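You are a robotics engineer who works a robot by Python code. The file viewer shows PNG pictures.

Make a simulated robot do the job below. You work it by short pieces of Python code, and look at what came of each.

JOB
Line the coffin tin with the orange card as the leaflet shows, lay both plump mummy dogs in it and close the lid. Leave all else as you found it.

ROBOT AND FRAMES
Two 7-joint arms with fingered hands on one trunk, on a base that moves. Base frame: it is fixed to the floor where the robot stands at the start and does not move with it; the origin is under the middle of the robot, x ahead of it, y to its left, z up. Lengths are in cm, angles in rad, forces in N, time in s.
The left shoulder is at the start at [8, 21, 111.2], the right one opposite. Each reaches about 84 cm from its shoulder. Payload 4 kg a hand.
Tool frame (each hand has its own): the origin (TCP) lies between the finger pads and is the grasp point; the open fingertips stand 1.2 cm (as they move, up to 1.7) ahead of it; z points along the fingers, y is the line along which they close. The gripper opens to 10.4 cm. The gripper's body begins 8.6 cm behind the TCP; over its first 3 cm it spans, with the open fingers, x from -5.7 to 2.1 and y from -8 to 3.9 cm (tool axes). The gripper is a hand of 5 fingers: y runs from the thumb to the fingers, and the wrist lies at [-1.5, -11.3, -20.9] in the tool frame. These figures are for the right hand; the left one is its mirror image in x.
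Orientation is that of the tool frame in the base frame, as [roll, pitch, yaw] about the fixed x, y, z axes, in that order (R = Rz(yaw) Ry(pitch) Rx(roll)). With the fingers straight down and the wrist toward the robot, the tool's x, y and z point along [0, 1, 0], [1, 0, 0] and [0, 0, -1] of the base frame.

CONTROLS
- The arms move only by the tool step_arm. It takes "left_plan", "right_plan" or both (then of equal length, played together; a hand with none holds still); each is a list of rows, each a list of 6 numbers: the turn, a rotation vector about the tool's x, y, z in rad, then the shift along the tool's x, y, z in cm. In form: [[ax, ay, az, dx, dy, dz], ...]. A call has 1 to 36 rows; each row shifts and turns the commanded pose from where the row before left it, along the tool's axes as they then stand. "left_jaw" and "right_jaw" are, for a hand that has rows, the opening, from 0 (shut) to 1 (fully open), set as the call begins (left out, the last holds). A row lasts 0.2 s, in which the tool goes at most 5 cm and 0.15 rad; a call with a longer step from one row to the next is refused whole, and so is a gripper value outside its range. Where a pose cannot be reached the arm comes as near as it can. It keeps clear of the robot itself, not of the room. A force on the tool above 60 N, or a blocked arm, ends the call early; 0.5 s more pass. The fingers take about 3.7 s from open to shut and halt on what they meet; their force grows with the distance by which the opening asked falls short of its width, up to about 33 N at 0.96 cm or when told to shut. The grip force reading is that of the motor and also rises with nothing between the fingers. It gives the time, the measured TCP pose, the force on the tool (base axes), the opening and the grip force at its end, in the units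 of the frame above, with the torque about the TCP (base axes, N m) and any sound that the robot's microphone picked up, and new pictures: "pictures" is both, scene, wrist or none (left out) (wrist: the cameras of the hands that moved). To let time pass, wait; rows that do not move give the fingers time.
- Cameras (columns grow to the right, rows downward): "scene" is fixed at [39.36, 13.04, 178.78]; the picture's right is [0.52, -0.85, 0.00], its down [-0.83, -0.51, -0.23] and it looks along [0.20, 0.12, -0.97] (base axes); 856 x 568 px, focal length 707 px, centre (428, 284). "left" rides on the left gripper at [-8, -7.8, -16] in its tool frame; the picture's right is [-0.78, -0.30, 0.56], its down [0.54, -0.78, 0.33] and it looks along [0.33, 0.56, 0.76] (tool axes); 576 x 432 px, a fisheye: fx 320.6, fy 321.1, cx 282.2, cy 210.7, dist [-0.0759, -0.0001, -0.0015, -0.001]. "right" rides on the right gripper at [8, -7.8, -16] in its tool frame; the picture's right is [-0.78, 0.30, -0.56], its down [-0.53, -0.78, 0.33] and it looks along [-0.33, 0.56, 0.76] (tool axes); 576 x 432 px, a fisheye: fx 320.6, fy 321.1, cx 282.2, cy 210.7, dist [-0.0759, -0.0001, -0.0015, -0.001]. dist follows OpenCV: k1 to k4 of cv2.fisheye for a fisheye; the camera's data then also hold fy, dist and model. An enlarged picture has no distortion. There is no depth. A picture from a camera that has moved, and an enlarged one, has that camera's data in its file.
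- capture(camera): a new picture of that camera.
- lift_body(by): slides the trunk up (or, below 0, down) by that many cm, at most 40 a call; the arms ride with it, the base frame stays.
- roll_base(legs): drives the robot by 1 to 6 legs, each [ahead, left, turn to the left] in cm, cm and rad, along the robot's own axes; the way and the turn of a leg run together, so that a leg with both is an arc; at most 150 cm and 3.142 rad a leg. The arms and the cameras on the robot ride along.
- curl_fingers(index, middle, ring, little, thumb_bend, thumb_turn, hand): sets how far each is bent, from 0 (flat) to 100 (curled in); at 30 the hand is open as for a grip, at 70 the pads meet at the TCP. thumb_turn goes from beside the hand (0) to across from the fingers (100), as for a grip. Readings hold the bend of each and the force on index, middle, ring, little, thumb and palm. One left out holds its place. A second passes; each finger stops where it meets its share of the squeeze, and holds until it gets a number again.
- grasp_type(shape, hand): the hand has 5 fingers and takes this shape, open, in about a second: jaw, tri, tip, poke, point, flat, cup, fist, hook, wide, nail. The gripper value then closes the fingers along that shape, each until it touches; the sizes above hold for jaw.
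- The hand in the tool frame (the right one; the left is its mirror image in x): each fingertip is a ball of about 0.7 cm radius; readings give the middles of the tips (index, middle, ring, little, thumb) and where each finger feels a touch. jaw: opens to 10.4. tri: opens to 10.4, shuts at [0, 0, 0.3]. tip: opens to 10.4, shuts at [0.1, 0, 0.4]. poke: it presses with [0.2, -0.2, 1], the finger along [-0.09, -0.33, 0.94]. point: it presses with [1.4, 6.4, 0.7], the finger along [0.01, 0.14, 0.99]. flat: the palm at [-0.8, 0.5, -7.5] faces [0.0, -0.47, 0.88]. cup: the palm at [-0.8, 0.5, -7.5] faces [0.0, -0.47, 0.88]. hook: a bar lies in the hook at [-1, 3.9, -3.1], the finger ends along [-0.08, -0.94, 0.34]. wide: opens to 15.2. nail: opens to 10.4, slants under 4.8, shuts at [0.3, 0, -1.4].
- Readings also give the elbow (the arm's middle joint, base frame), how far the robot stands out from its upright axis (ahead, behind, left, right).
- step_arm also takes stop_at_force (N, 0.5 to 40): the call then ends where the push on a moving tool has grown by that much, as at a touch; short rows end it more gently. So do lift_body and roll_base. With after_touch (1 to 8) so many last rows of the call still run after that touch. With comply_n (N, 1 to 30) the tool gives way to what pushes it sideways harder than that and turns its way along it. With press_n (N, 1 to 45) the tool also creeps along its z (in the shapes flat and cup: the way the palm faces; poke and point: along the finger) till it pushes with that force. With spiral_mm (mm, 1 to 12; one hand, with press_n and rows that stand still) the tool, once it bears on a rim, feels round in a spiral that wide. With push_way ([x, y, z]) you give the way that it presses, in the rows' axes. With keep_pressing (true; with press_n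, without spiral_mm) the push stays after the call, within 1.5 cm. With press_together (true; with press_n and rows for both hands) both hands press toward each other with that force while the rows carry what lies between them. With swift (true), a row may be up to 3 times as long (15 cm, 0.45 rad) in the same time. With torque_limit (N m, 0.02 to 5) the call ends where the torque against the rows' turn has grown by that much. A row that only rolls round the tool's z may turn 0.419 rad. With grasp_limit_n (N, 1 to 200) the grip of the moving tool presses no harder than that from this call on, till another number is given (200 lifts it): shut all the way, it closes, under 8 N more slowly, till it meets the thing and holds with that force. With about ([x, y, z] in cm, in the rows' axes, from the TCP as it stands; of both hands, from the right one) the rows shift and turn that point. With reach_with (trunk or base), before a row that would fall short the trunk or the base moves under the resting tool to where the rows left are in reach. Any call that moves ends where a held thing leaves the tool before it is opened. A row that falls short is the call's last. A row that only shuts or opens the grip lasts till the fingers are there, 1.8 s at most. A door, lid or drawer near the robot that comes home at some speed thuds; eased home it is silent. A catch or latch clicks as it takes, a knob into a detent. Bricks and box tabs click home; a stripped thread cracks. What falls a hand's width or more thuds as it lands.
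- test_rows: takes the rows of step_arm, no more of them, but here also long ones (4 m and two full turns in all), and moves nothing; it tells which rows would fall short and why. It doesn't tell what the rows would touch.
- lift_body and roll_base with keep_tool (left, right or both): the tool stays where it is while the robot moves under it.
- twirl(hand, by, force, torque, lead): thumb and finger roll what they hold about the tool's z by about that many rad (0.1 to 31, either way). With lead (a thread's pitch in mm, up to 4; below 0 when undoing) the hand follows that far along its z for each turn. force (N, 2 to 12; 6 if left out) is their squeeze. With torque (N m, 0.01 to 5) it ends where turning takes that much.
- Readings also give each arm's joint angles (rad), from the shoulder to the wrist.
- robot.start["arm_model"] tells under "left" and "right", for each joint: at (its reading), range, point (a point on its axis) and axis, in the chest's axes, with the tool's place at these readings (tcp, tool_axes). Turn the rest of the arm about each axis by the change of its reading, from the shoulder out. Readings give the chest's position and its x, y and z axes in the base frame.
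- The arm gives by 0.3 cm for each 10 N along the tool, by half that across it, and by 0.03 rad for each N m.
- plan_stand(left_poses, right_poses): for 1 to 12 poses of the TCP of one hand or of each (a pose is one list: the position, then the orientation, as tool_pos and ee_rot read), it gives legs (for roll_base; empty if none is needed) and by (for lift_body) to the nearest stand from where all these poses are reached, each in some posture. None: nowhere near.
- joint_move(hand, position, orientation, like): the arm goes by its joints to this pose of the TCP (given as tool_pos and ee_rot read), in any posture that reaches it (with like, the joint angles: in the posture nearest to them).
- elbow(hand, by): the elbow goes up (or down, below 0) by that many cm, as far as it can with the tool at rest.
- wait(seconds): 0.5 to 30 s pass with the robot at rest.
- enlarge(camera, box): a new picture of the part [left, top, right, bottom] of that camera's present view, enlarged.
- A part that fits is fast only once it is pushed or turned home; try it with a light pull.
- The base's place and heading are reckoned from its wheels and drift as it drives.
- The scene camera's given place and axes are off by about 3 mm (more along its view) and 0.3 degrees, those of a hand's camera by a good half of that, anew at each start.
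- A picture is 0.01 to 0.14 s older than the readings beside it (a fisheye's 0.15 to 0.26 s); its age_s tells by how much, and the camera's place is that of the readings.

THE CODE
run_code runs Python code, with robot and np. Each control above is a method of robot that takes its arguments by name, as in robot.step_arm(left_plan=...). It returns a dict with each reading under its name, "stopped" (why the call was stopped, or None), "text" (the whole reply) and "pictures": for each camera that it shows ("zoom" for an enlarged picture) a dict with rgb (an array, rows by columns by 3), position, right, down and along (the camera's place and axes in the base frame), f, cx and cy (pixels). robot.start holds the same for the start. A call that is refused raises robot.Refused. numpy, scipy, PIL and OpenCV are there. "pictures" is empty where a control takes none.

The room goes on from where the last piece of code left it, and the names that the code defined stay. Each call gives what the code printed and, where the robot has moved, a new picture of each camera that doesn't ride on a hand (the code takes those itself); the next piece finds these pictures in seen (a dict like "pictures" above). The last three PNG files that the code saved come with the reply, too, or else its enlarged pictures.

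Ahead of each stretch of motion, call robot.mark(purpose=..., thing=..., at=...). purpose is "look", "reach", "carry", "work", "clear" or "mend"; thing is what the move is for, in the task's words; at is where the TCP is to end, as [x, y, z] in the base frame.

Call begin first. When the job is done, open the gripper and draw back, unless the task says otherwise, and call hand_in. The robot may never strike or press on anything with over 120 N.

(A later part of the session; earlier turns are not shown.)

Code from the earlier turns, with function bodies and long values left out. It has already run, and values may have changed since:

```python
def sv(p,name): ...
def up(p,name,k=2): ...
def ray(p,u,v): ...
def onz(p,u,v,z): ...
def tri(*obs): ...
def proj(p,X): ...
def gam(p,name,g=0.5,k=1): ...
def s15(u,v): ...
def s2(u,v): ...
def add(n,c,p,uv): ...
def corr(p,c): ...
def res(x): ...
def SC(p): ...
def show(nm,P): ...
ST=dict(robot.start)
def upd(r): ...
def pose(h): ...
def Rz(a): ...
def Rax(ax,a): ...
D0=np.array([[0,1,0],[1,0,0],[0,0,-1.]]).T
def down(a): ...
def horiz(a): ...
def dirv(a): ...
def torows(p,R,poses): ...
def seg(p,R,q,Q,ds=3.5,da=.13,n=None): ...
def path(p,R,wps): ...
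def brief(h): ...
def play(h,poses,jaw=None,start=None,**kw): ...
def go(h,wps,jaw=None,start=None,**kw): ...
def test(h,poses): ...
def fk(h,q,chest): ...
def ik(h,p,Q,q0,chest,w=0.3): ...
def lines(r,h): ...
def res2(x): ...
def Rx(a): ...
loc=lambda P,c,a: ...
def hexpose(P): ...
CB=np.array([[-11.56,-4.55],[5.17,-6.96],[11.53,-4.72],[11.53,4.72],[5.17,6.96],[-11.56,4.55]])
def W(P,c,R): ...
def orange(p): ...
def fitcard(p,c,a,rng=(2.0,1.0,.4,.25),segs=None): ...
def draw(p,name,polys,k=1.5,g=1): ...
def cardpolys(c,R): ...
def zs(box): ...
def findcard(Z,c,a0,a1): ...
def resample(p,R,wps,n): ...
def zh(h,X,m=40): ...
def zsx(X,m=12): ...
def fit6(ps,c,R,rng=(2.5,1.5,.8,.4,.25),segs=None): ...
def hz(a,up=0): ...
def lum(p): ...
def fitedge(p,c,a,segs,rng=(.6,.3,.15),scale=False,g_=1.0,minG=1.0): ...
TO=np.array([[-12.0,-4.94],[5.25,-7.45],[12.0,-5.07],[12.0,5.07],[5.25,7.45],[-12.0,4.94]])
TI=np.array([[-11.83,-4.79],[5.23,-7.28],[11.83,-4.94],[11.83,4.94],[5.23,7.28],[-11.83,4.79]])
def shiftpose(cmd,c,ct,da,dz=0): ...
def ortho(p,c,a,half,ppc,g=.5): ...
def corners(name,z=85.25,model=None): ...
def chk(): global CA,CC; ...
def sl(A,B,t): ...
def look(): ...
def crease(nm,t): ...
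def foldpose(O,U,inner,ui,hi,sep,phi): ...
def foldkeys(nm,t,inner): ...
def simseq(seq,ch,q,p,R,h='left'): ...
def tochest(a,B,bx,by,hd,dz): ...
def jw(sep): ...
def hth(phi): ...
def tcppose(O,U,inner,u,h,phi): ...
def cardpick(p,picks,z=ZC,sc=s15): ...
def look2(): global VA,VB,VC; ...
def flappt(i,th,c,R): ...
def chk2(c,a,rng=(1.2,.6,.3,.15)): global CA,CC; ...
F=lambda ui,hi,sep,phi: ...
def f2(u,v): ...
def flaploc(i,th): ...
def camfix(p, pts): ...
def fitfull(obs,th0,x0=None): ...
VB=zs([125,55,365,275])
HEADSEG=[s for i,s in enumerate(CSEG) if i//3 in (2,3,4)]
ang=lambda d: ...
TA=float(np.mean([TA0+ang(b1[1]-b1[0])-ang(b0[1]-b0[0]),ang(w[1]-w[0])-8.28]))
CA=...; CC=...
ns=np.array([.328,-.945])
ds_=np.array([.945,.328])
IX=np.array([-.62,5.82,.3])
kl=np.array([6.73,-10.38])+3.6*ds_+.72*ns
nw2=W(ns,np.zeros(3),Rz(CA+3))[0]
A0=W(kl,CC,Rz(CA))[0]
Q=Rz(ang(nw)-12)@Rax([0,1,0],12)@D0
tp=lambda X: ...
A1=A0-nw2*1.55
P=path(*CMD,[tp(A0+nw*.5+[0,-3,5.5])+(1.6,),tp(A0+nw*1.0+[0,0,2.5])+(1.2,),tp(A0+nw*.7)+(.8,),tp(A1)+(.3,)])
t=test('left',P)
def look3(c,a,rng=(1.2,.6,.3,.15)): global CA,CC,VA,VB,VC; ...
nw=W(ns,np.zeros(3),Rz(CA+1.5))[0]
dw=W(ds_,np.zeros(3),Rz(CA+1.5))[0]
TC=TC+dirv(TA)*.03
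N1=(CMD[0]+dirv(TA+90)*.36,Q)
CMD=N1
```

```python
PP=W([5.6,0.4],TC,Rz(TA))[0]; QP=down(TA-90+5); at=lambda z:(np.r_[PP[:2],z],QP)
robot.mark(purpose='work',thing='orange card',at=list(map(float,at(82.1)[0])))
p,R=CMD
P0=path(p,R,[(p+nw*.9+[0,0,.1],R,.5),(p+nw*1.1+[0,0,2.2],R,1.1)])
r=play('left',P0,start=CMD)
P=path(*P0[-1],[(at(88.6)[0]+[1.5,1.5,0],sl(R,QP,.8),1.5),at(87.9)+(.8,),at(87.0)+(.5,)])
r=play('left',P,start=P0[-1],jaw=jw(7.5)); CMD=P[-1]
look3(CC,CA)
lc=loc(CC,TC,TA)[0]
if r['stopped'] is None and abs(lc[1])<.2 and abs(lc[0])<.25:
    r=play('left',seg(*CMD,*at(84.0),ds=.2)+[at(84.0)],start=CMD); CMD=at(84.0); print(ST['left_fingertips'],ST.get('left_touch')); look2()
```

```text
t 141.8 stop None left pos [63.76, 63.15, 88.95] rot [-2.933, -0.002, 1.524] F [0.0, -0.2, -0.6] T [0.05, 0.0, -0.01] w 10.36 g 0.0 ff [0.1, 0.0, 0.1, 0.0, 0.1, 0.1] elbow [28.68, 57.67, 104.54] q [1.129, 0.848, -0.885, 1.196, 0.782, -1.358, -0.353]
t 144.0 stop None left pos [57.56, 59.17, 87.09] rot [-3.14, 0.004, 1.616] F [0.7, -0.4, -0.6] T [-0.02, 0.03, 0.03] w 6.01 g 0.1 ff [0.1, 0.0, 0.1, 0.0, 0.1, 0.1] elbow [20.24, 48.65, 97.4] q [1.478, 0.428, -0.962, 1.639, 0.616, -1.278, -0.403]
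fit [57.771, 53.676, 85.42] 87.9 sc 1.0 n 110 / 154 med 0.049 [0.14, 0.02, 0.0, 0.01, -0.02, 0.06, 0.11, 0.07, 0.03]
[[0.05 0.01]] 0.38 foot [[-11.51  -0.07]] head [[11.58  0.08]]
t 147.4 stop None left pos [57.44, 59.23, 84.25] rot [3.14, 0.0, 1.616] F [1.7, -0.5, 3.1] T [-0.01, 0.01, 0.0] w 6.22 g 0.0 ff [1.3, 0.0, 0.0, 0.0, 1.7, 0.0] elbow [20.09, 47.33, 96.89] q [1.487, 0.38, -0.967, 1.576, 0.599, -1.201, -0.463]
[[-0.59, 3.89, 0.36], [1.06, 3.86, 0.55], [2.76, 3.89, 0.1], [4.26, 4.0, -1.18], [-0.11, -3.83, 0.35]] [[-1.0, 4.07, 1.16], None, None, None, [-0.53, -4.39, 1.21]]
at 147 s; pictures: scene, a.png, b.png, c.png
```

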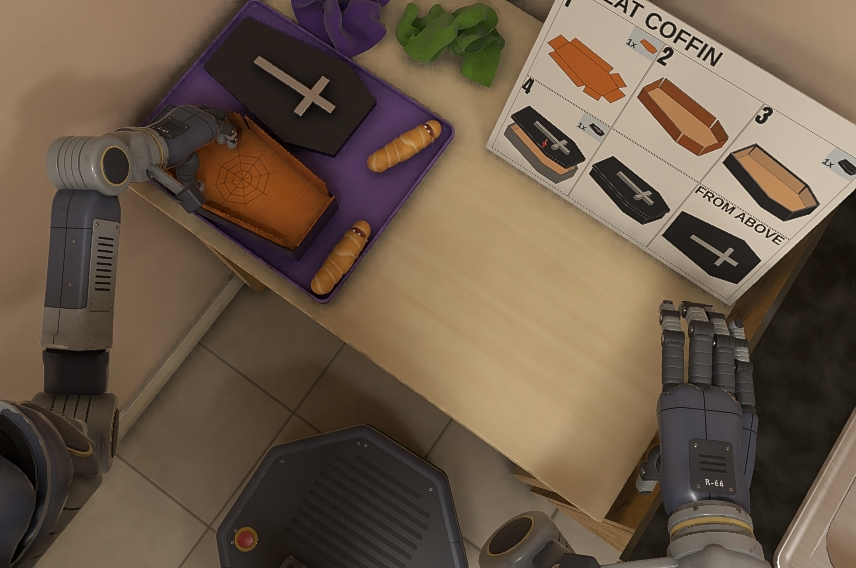

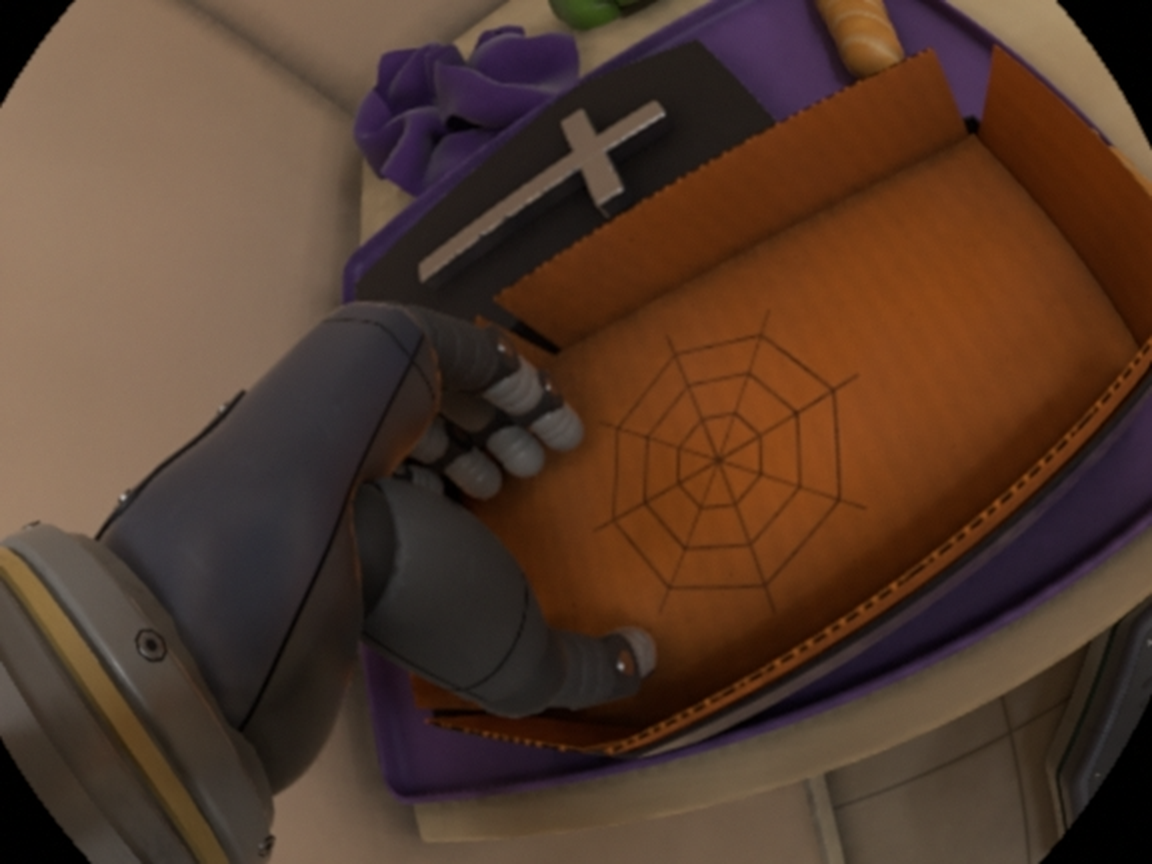

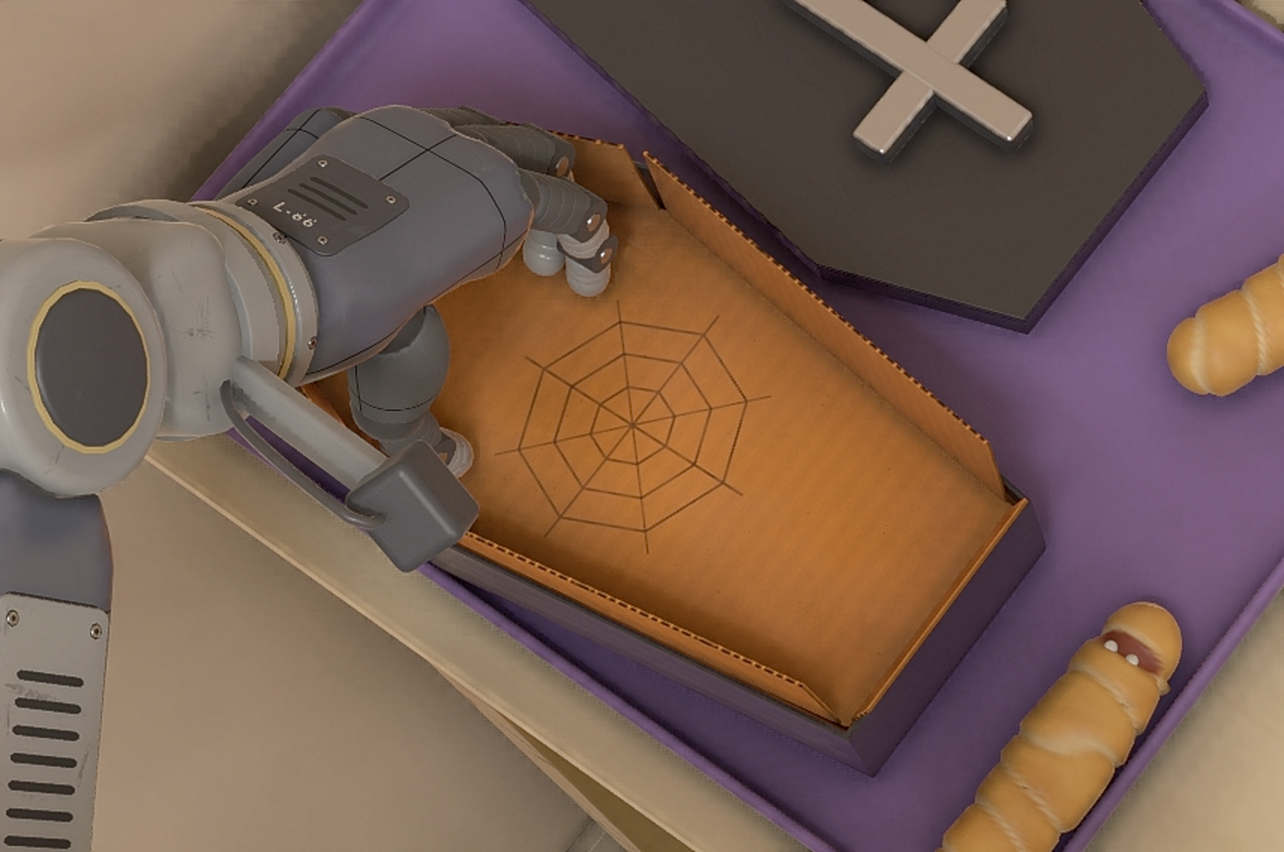

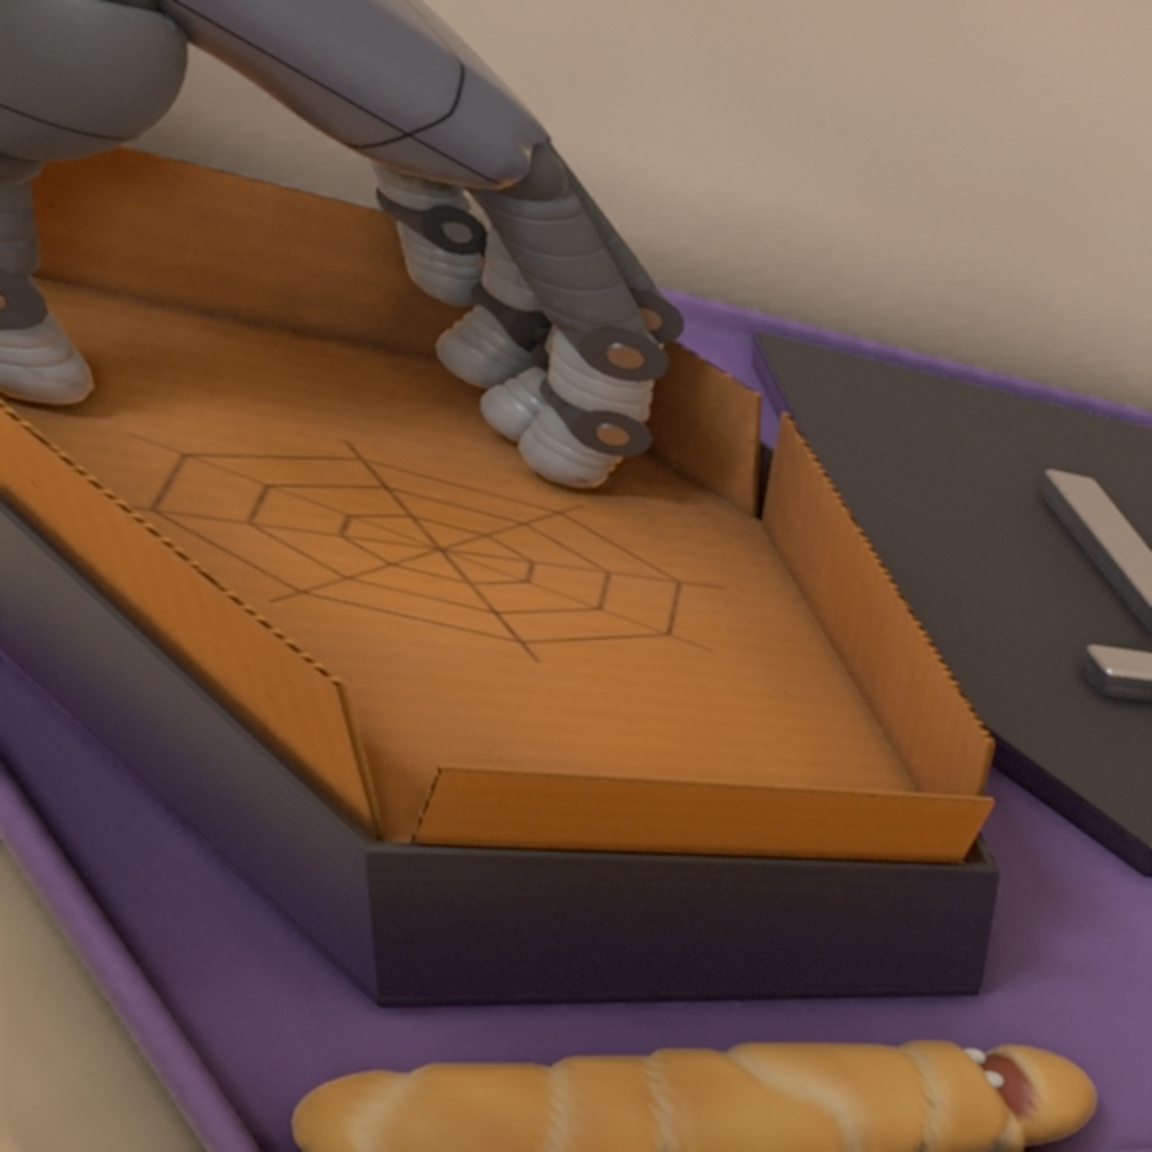

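```python
tl=lambda x,y,z:np.r_[W([x,y],TC,Rz(TA))[0][:2],z]
Q=down(TA-90)
robot.mark(purpose='work',thing='orange card',at=list(map(float,tl(-1.5,0,82.1))))
P=path(*CMD,[(tl(2,.2,83.7),sl(QP,Q,.5),.7),(tl(-1.5,0,83.2),Q,.7),(tl(-1.5,0,81.5),Q,.3)])
r=play('left',P+[P[-1]]*2,start=CMD,jaw=jw(6.2)); CMD=P[-1]; print(ST['left_fingertips'],ST.get('left_touch'),ST.get('left_mean force')); look2()
```

```text
t 148.8 stop stopped in row 6 (left hand): the held thing left the tool; the commanded pose is now the measured one left pos [57.57, 56.19, 83.78] rot [3.138, 0.002, 1.582] F [-0.8, 0.7, 1.4] T [-0.01, 0.0, 0.01] w 4.73 g 0.0 ff [0.8, 0.1, 0.0, 0.0, 0.4, 0.1] elbow [20.06, 45.04, 96.44] q [1.485, 0.307, -0.993, 1.632, 0.546, -1.21, -0.466]
[[-0.68, 3.65, 0.38], [1.11, 3.12, 0.33], [2.83, 3.22, 0.11], [4.29, 3.43, -1.23], [-0.08, -3.23, 0.3]] [[-1.04, 3.9, 1.22], None, None, None, [-0.45, -3.63, 1.17]] [0.11, -0.19, 0.0]
at 149 s; pictures: scene, a.png, b.png, c.png
```

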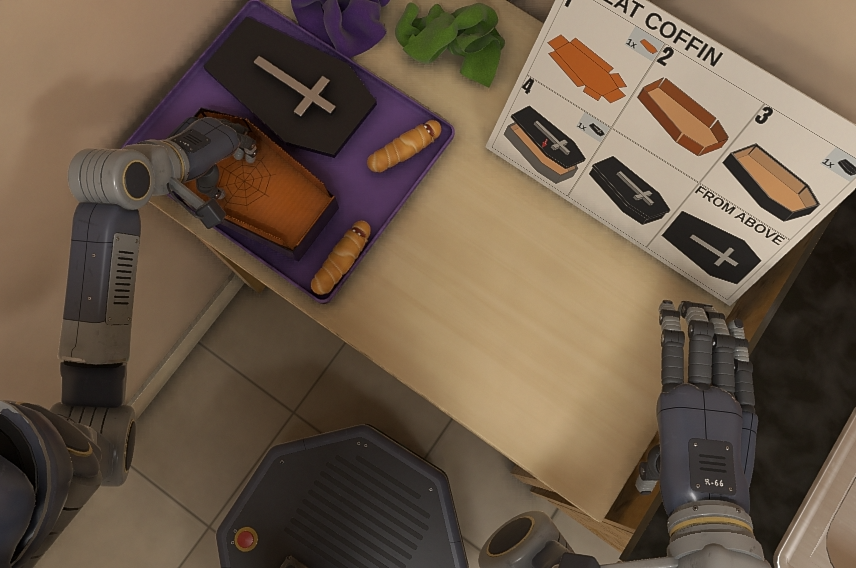

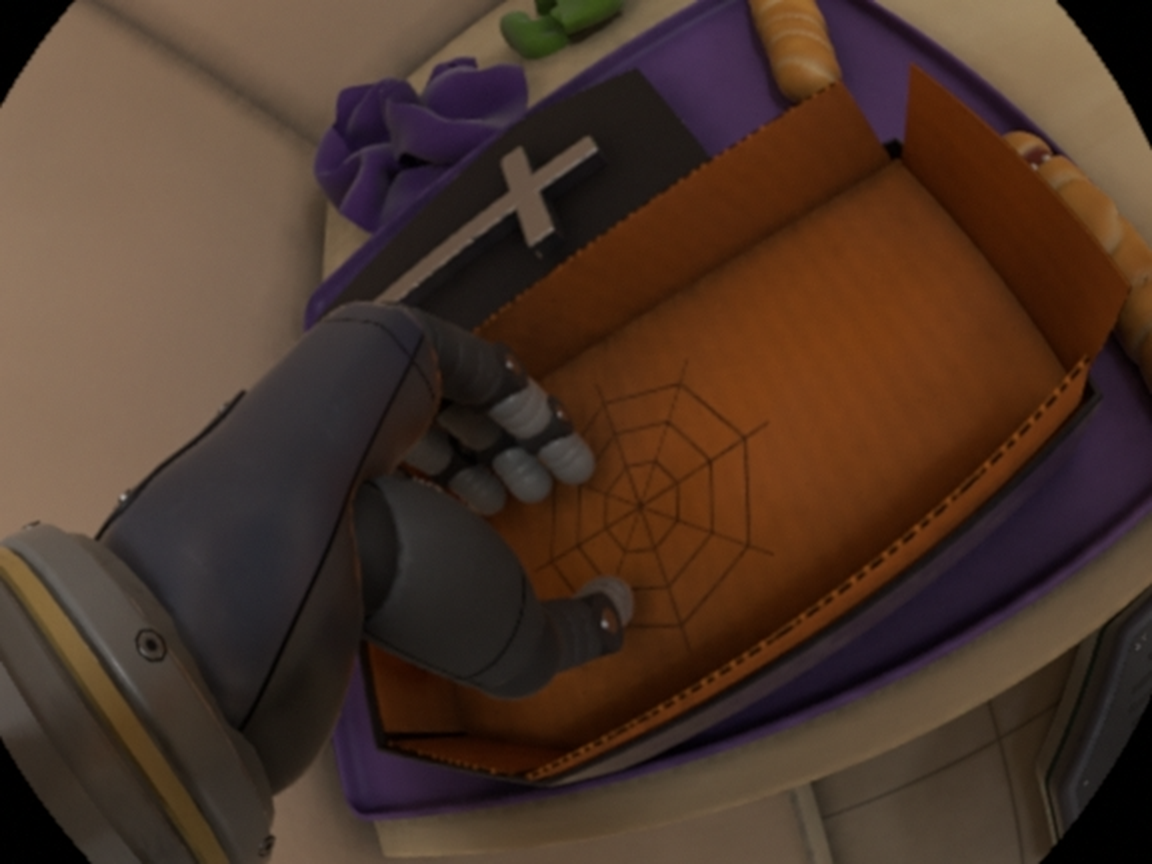

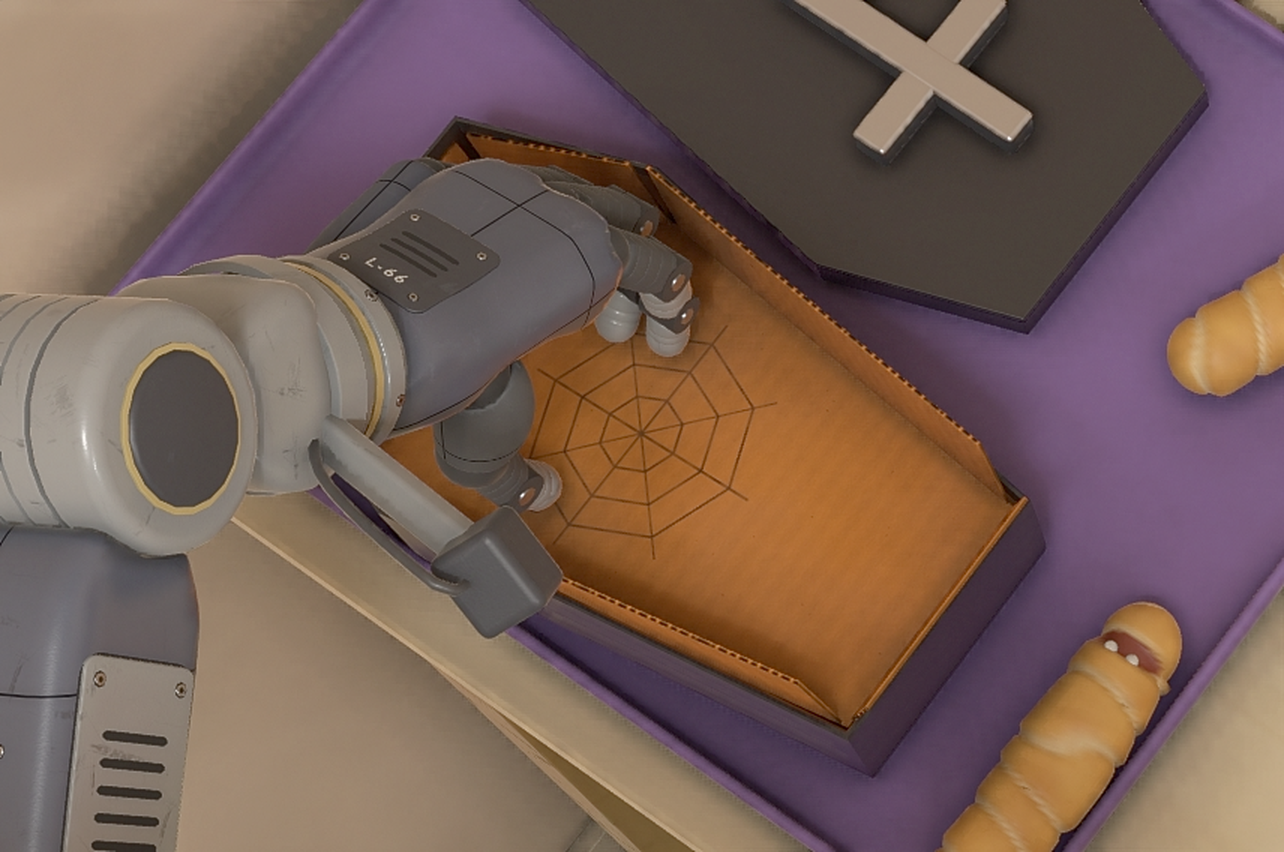

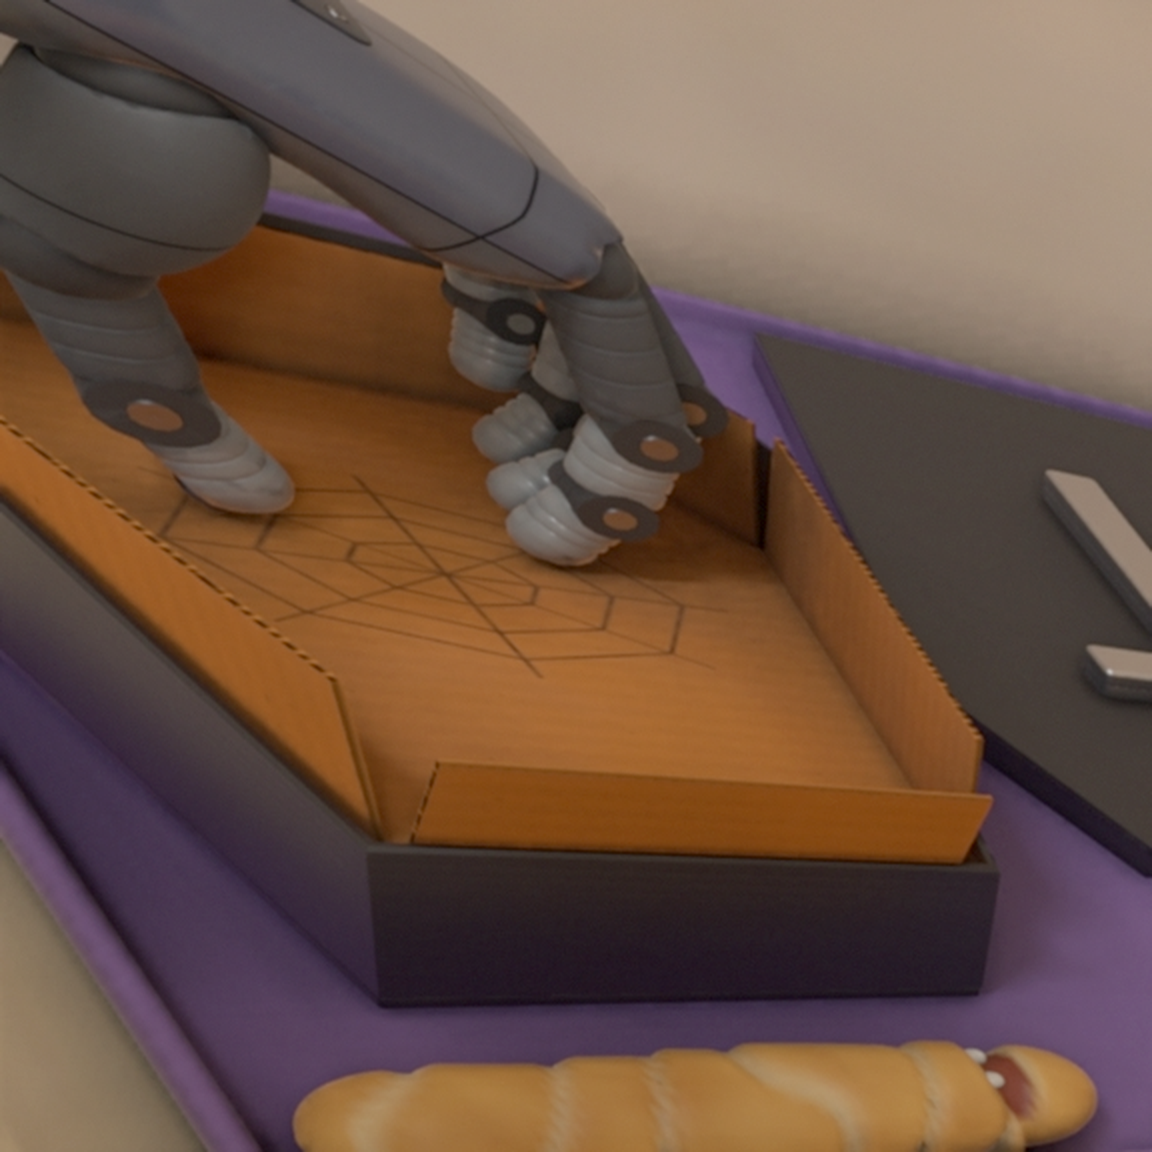

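```python
import inspect
look2()
brief('left')
```

```text
t 148.8 stop stopped in row 6 (left hand): the held thing left the tool; the commanded pose is now the measured one left pos [57.57, 56.19, 83.78] rot [3.138, 0.002, 1.582] F [-0.8, 0.7, 1.4] T [-0.01, 0.0, 0.01] w 4.73 g 0.0 ff [0.8, 0.1, 0.0, 0.0, 0.4, 0.1] elbow [20.06, 45.04, 96.44] q [1.485, 0.307, -0.993, 1.632, 0.546, -1.21, -0.466]
at 149 s; pictures: a.png, b.png, c.png
```

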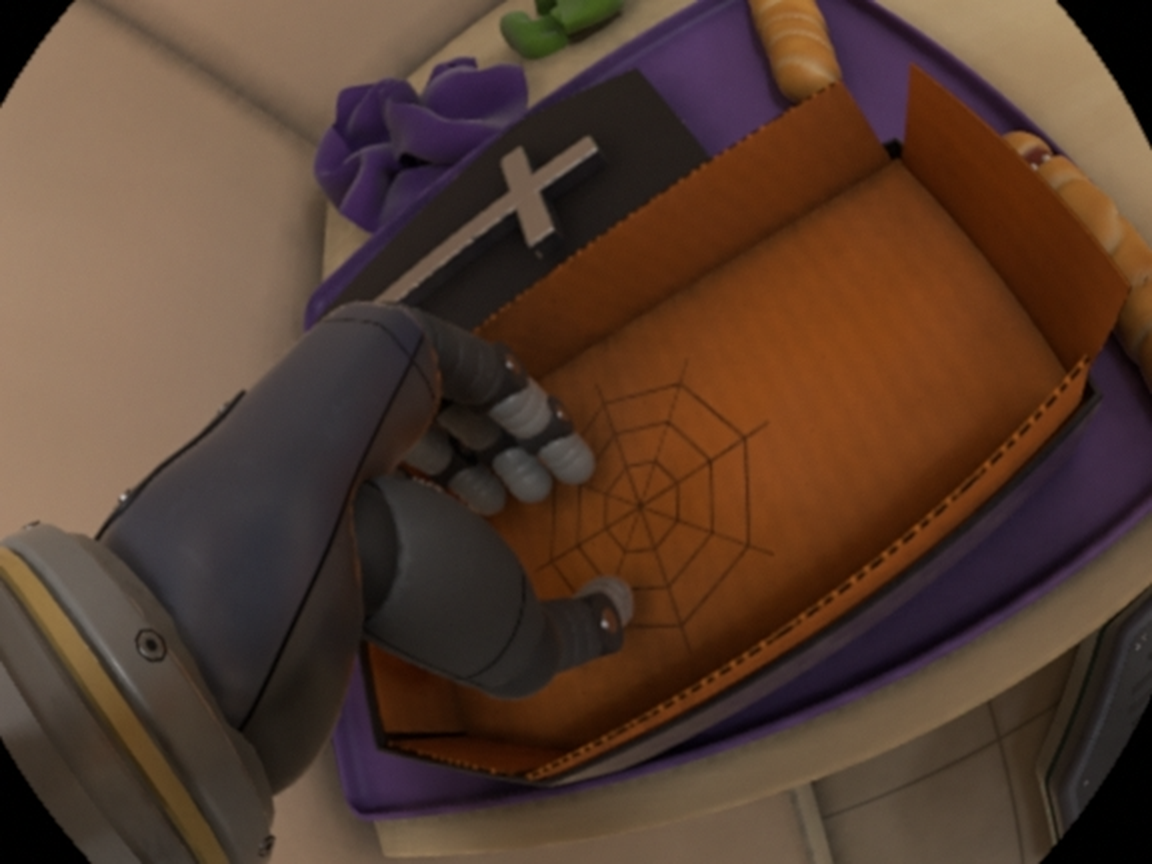

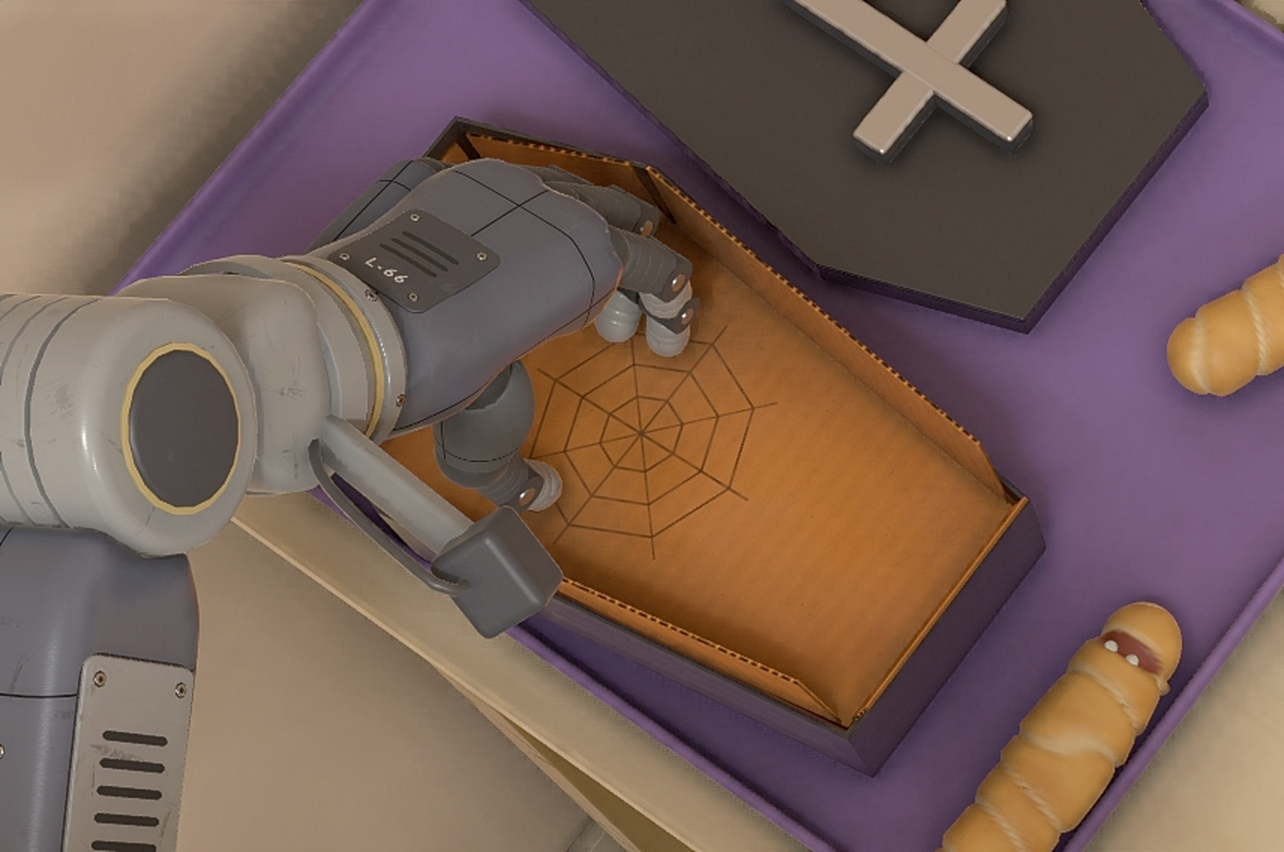

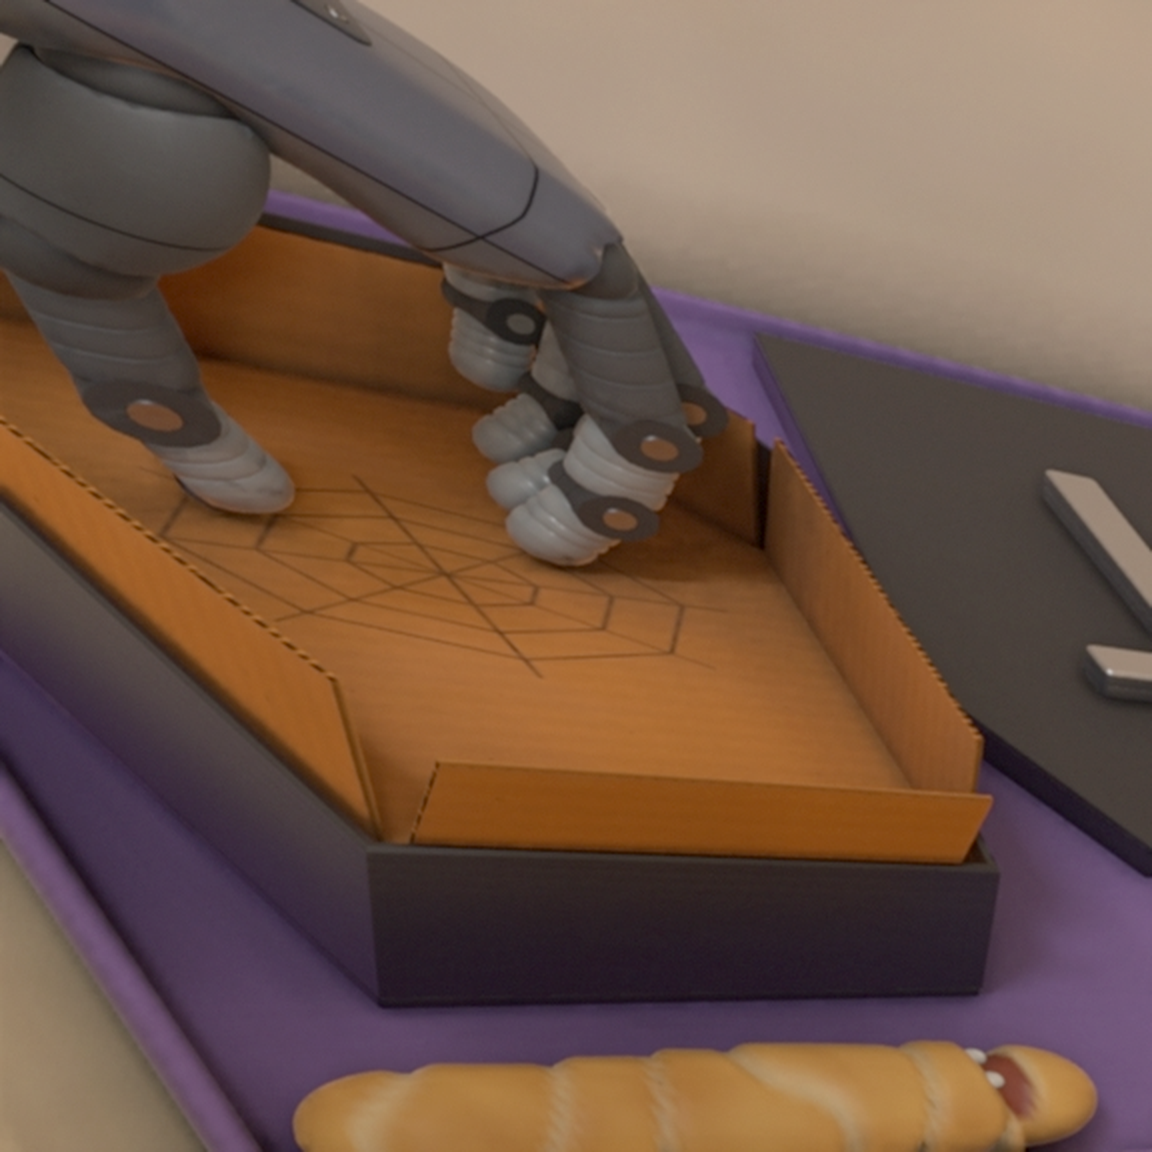

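```python
CMD=pose('left')
Rp=down(TA-90+2)
tgt=tl(-2.5,.25,81.6)
robot.mark(purpose='work',thing='orange card',at=tgt.tolist())
ps=path(*CMD,[(tl(-1.0,.25,83.6),Rp,.7),(tl(-2.5,.25,83.0),Rp,.4),(tgt,Rp,.3)])
ps+= [ps[-1]]*2
r=play('left',ps,start=CMD,stop_at_force=25)
lines(r,'left')
look2()
```

```text
t 153.0 stop None left pos [57.43, 50.92, 82.22] rot [3.137, -0.001, 1.562] F [-0.5, 0.4, 9.7] T [-0.03, 0.1, 0.04] w 4.9 g 0.1 ff [2.4, 0.9, 0.0, 0.1, 6.2, 0.0] elbow [19.59, 40.41, 95.39] q [1.477, 0.148, -1.025, 1.689, 0.414, -1.178, -0.471]
clock: 153.0
left_tool_pos: [57.43, 50.92, 82.22]
left_ee_rot: [3.137, -0.001, 1.562]
left_wrist_force: [-0.5, 0.4, 9.7]
left_mean force: [-0.14, 0.1, 9.75]
left_wrist_torque: [-0.03, 0.1, 0.04]
left_grip_width: 4.9
left_grasp_force: 0.1
left_shape: jaw
left_bend: [51.0, 52.0, 51.0, 51.0, 51.0, 100.0]
left_finger forces: [2.4, 0.9, 0.0, 0.1, 6.2, 0.0]
left_fingertips: [[-0.64, 3.1, 0.42], [1.11, 3.12, 0.33], [2.83, 3.22, 0.11], [4.29, 3.43, -1.23], [-0.08, -3.23, 0.3]]
left_touch: [[-1.01, 3.35, 1.26], [0.64, 3.0, 1.19], -, -, [-0.43, -3.59, 1.24]]
left_joint angles: [1.477, 0.148, -1.025, 1.689, 0.414, -1.178, -0.471]
left_elbow: [19.59, 40.41, 95.39]
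left joints allow a turn about the tool's z of: [3.142, -2.094]
robot x, y, heading: [12.79, 16.17, 0.002]
chest position: [12.99, 15.99, 125.08]
at 153 s; pictures: scene, a.png, b.png, c.png
```

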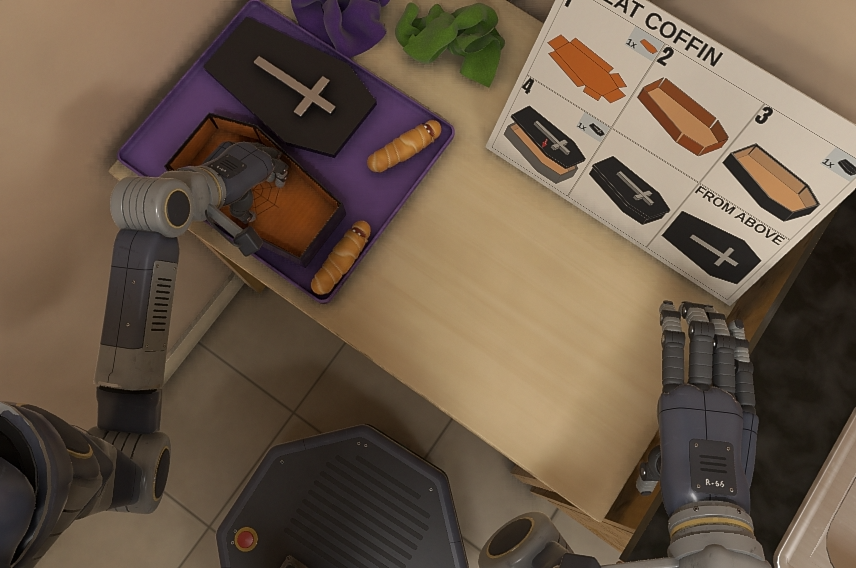

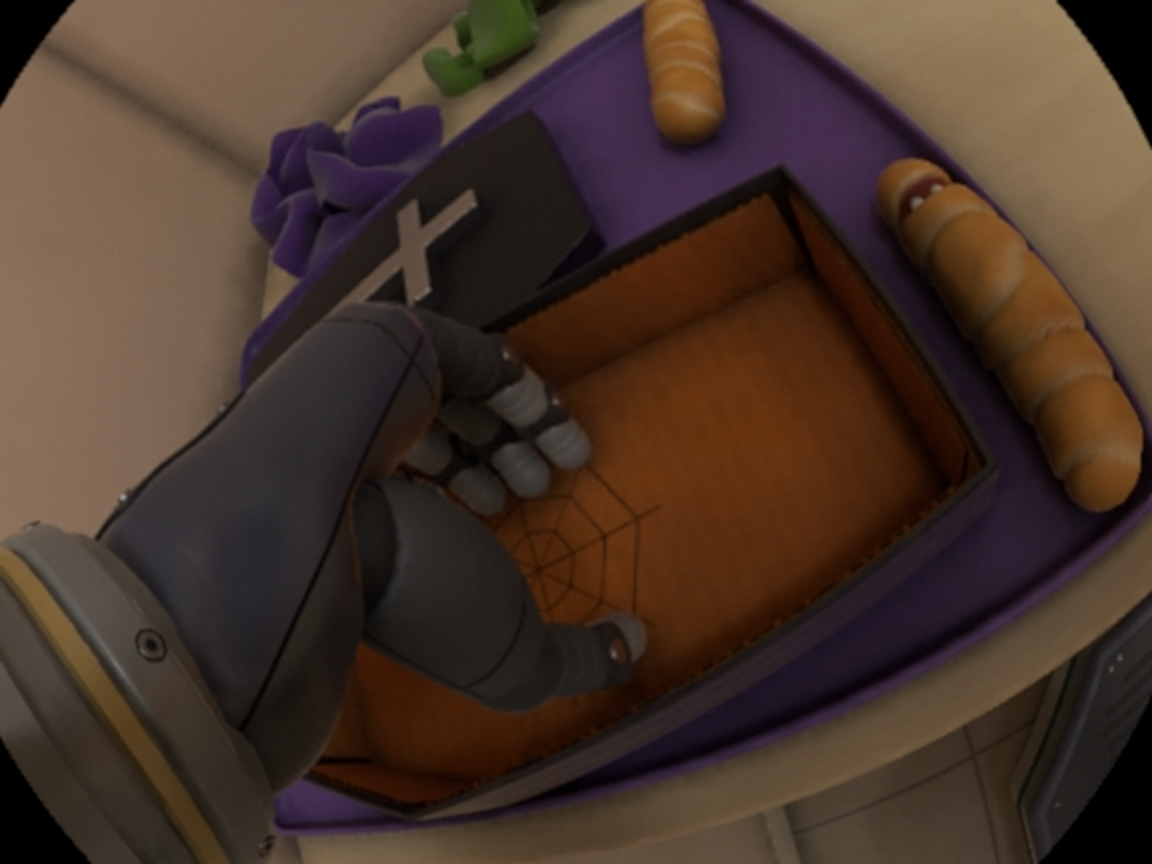

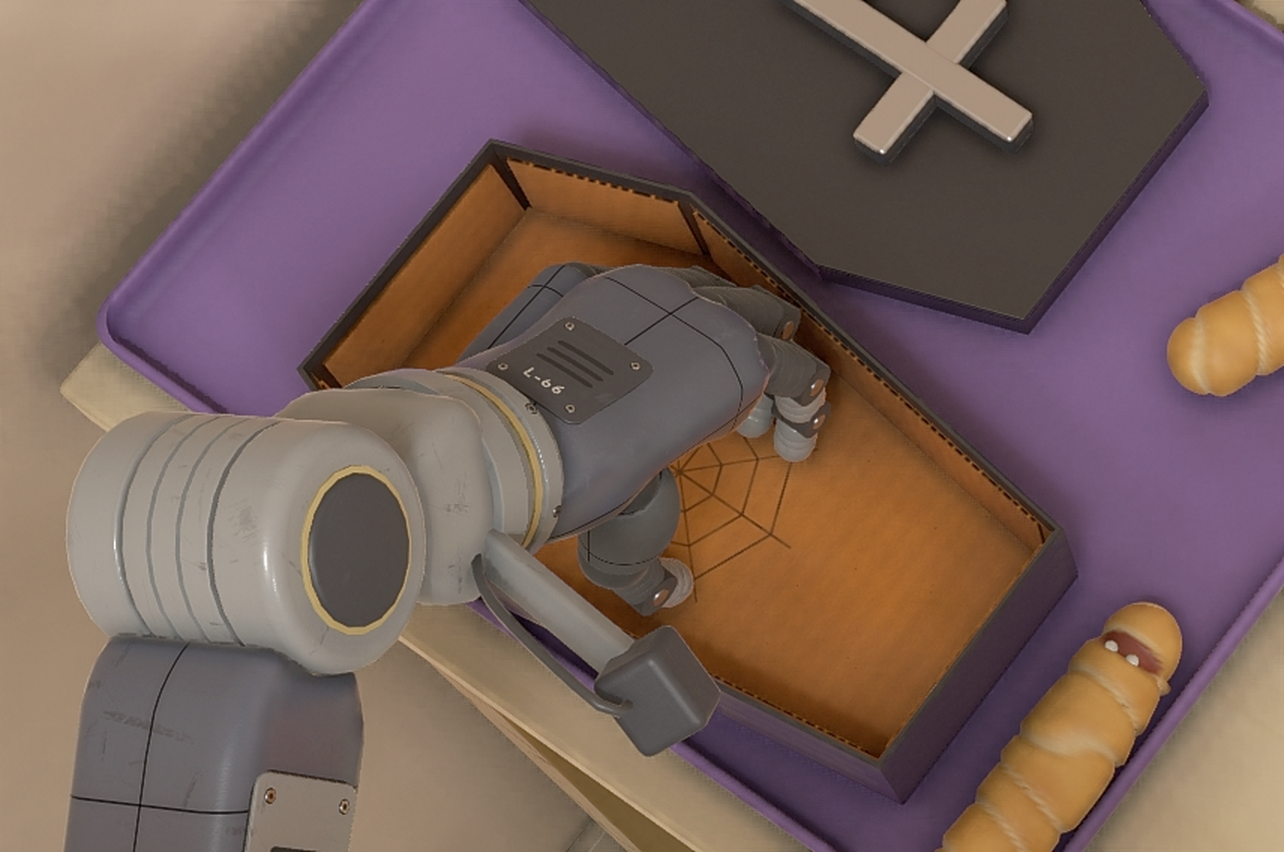

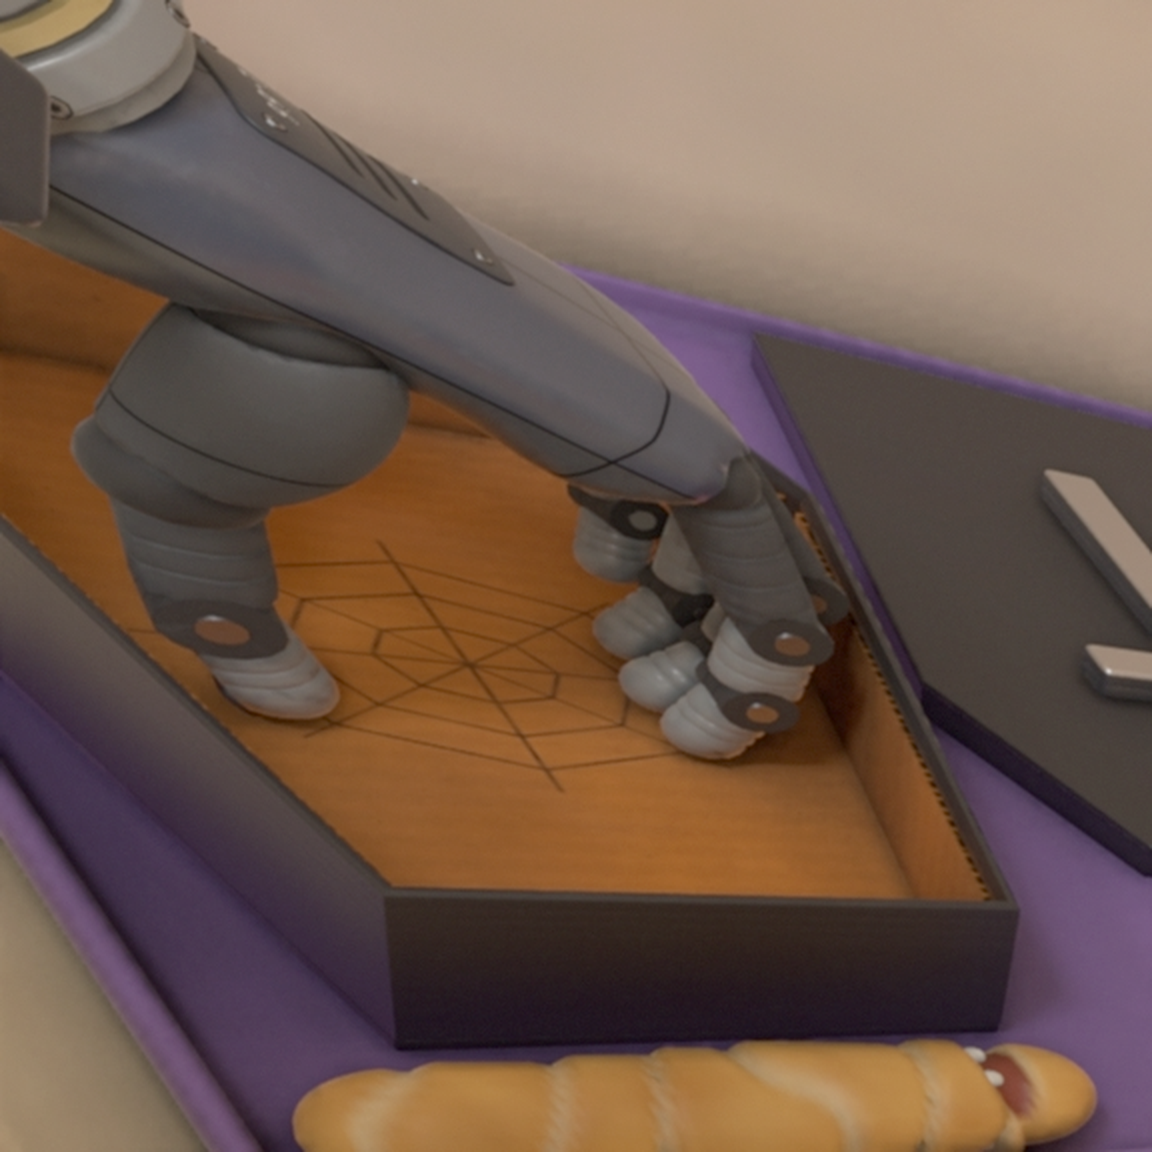

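```python
CMD=(tgt,Rp)
print(TO,TI)
def ray(p,u,v):
    d=np.array(p['along'])+np.array(p['right'])*(u-p['cx'])/p['f']+np.array(p['down'])*(v-p['cy'])/p['f'];return np.array(p['position']),d/np.linalg.norm(d)
p_,R_=pose('left')
def ontool(p,u,v,x):
    o,d=ray(p,(u+.5)/2-.5,(v+.5)/2-.5);o=R_.T@(o-p_);d=R_.T@d;t=(x-o[0])/d[0];return (o+t*d).round(2)
for n,x,pts in [('thumb',0,[(338,695),(300,718),(240,705),(210,670),(160,625),(130,550),(118,495),(75,440)]),('thj',-1,[(222,630)]),('index',-.64,[(660,725),(715,757),(760,738),(797,715),(832,650),(800,550),(760,470)]),('ij',-1.5,[(760,712),(792,645)]),('mid',1.1,[(619,680),(847,600)])]:
    print(n,[ontool(VC,u,v,x)[1:].tolist() for u,v in pts])
segs=[(TO[i],TO[(i+1)%6]) for i in range(6)]
pts=[(492,140),(690,192),(1060,527),(881,766),(299,369)]
print([np.round(onz(VB,(u+.5)/1.5-.5,(v+.5)/1.5-.5,85.22),2).tolist() for u,v in pts])
D1=zsx(np.array([[48,33,80.6],[64,33,80.6],[64,42,85],[48,42,85]]),5);gam(D1,'a.png',.7,1.5)
D2=zsx(np.array([[67,33,80.6],[83,32,80.6],[83,45,84],[67,45,84]]),5);gam(D2,'b.png',.7,1.5)
LF=zs([480,0,856,310]);gam(LF,'c.png',.8,1.5)
```

```text
[[-12.    -4.94]
 [  5.25  -7.45]
 [ 12.    -5.07]
 [ 12.     5.07]
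 [  5.25   7.45]
 [-12.     4.94]] [[-11.83  -4.79]
 [  5.23  -7.28]
 [ 11.83  -4.94]
 [ 11.83   4.94]
 [  5.23   7.28]
 [-11.83   4.79]]
thumb [[-2.37, 0.87], [-2.94, 1.64], [-3.73, 1.36], [-4.06, 0.4], [-4.6, -0.75], [-4.81, -2.66], [-4.84, -4.03], [-5.22, -5.23]]
thj [[-4.09, -1.54]]
index [[2.47, 0.61], [3.48, 1.6], [4.31, 0.84], [4.99, -0.05], [5.57, -2.38], [4.84, -5.47], [4.06, -7.66]]
ij [[3.92, -0.76], [4.43, -3.07]]
mid [[2.42, 0.62], [6.57, -2.81]]
[[63.34, 63.83, 85.22], [65.3, 57.09, 85.22], [61.92, 40.03, 85.22], [52.13, 40.47, 85.22], [53.27, 64.41, 85.22]]
at 153 s; pictures: a.png, b.png, c.png
```

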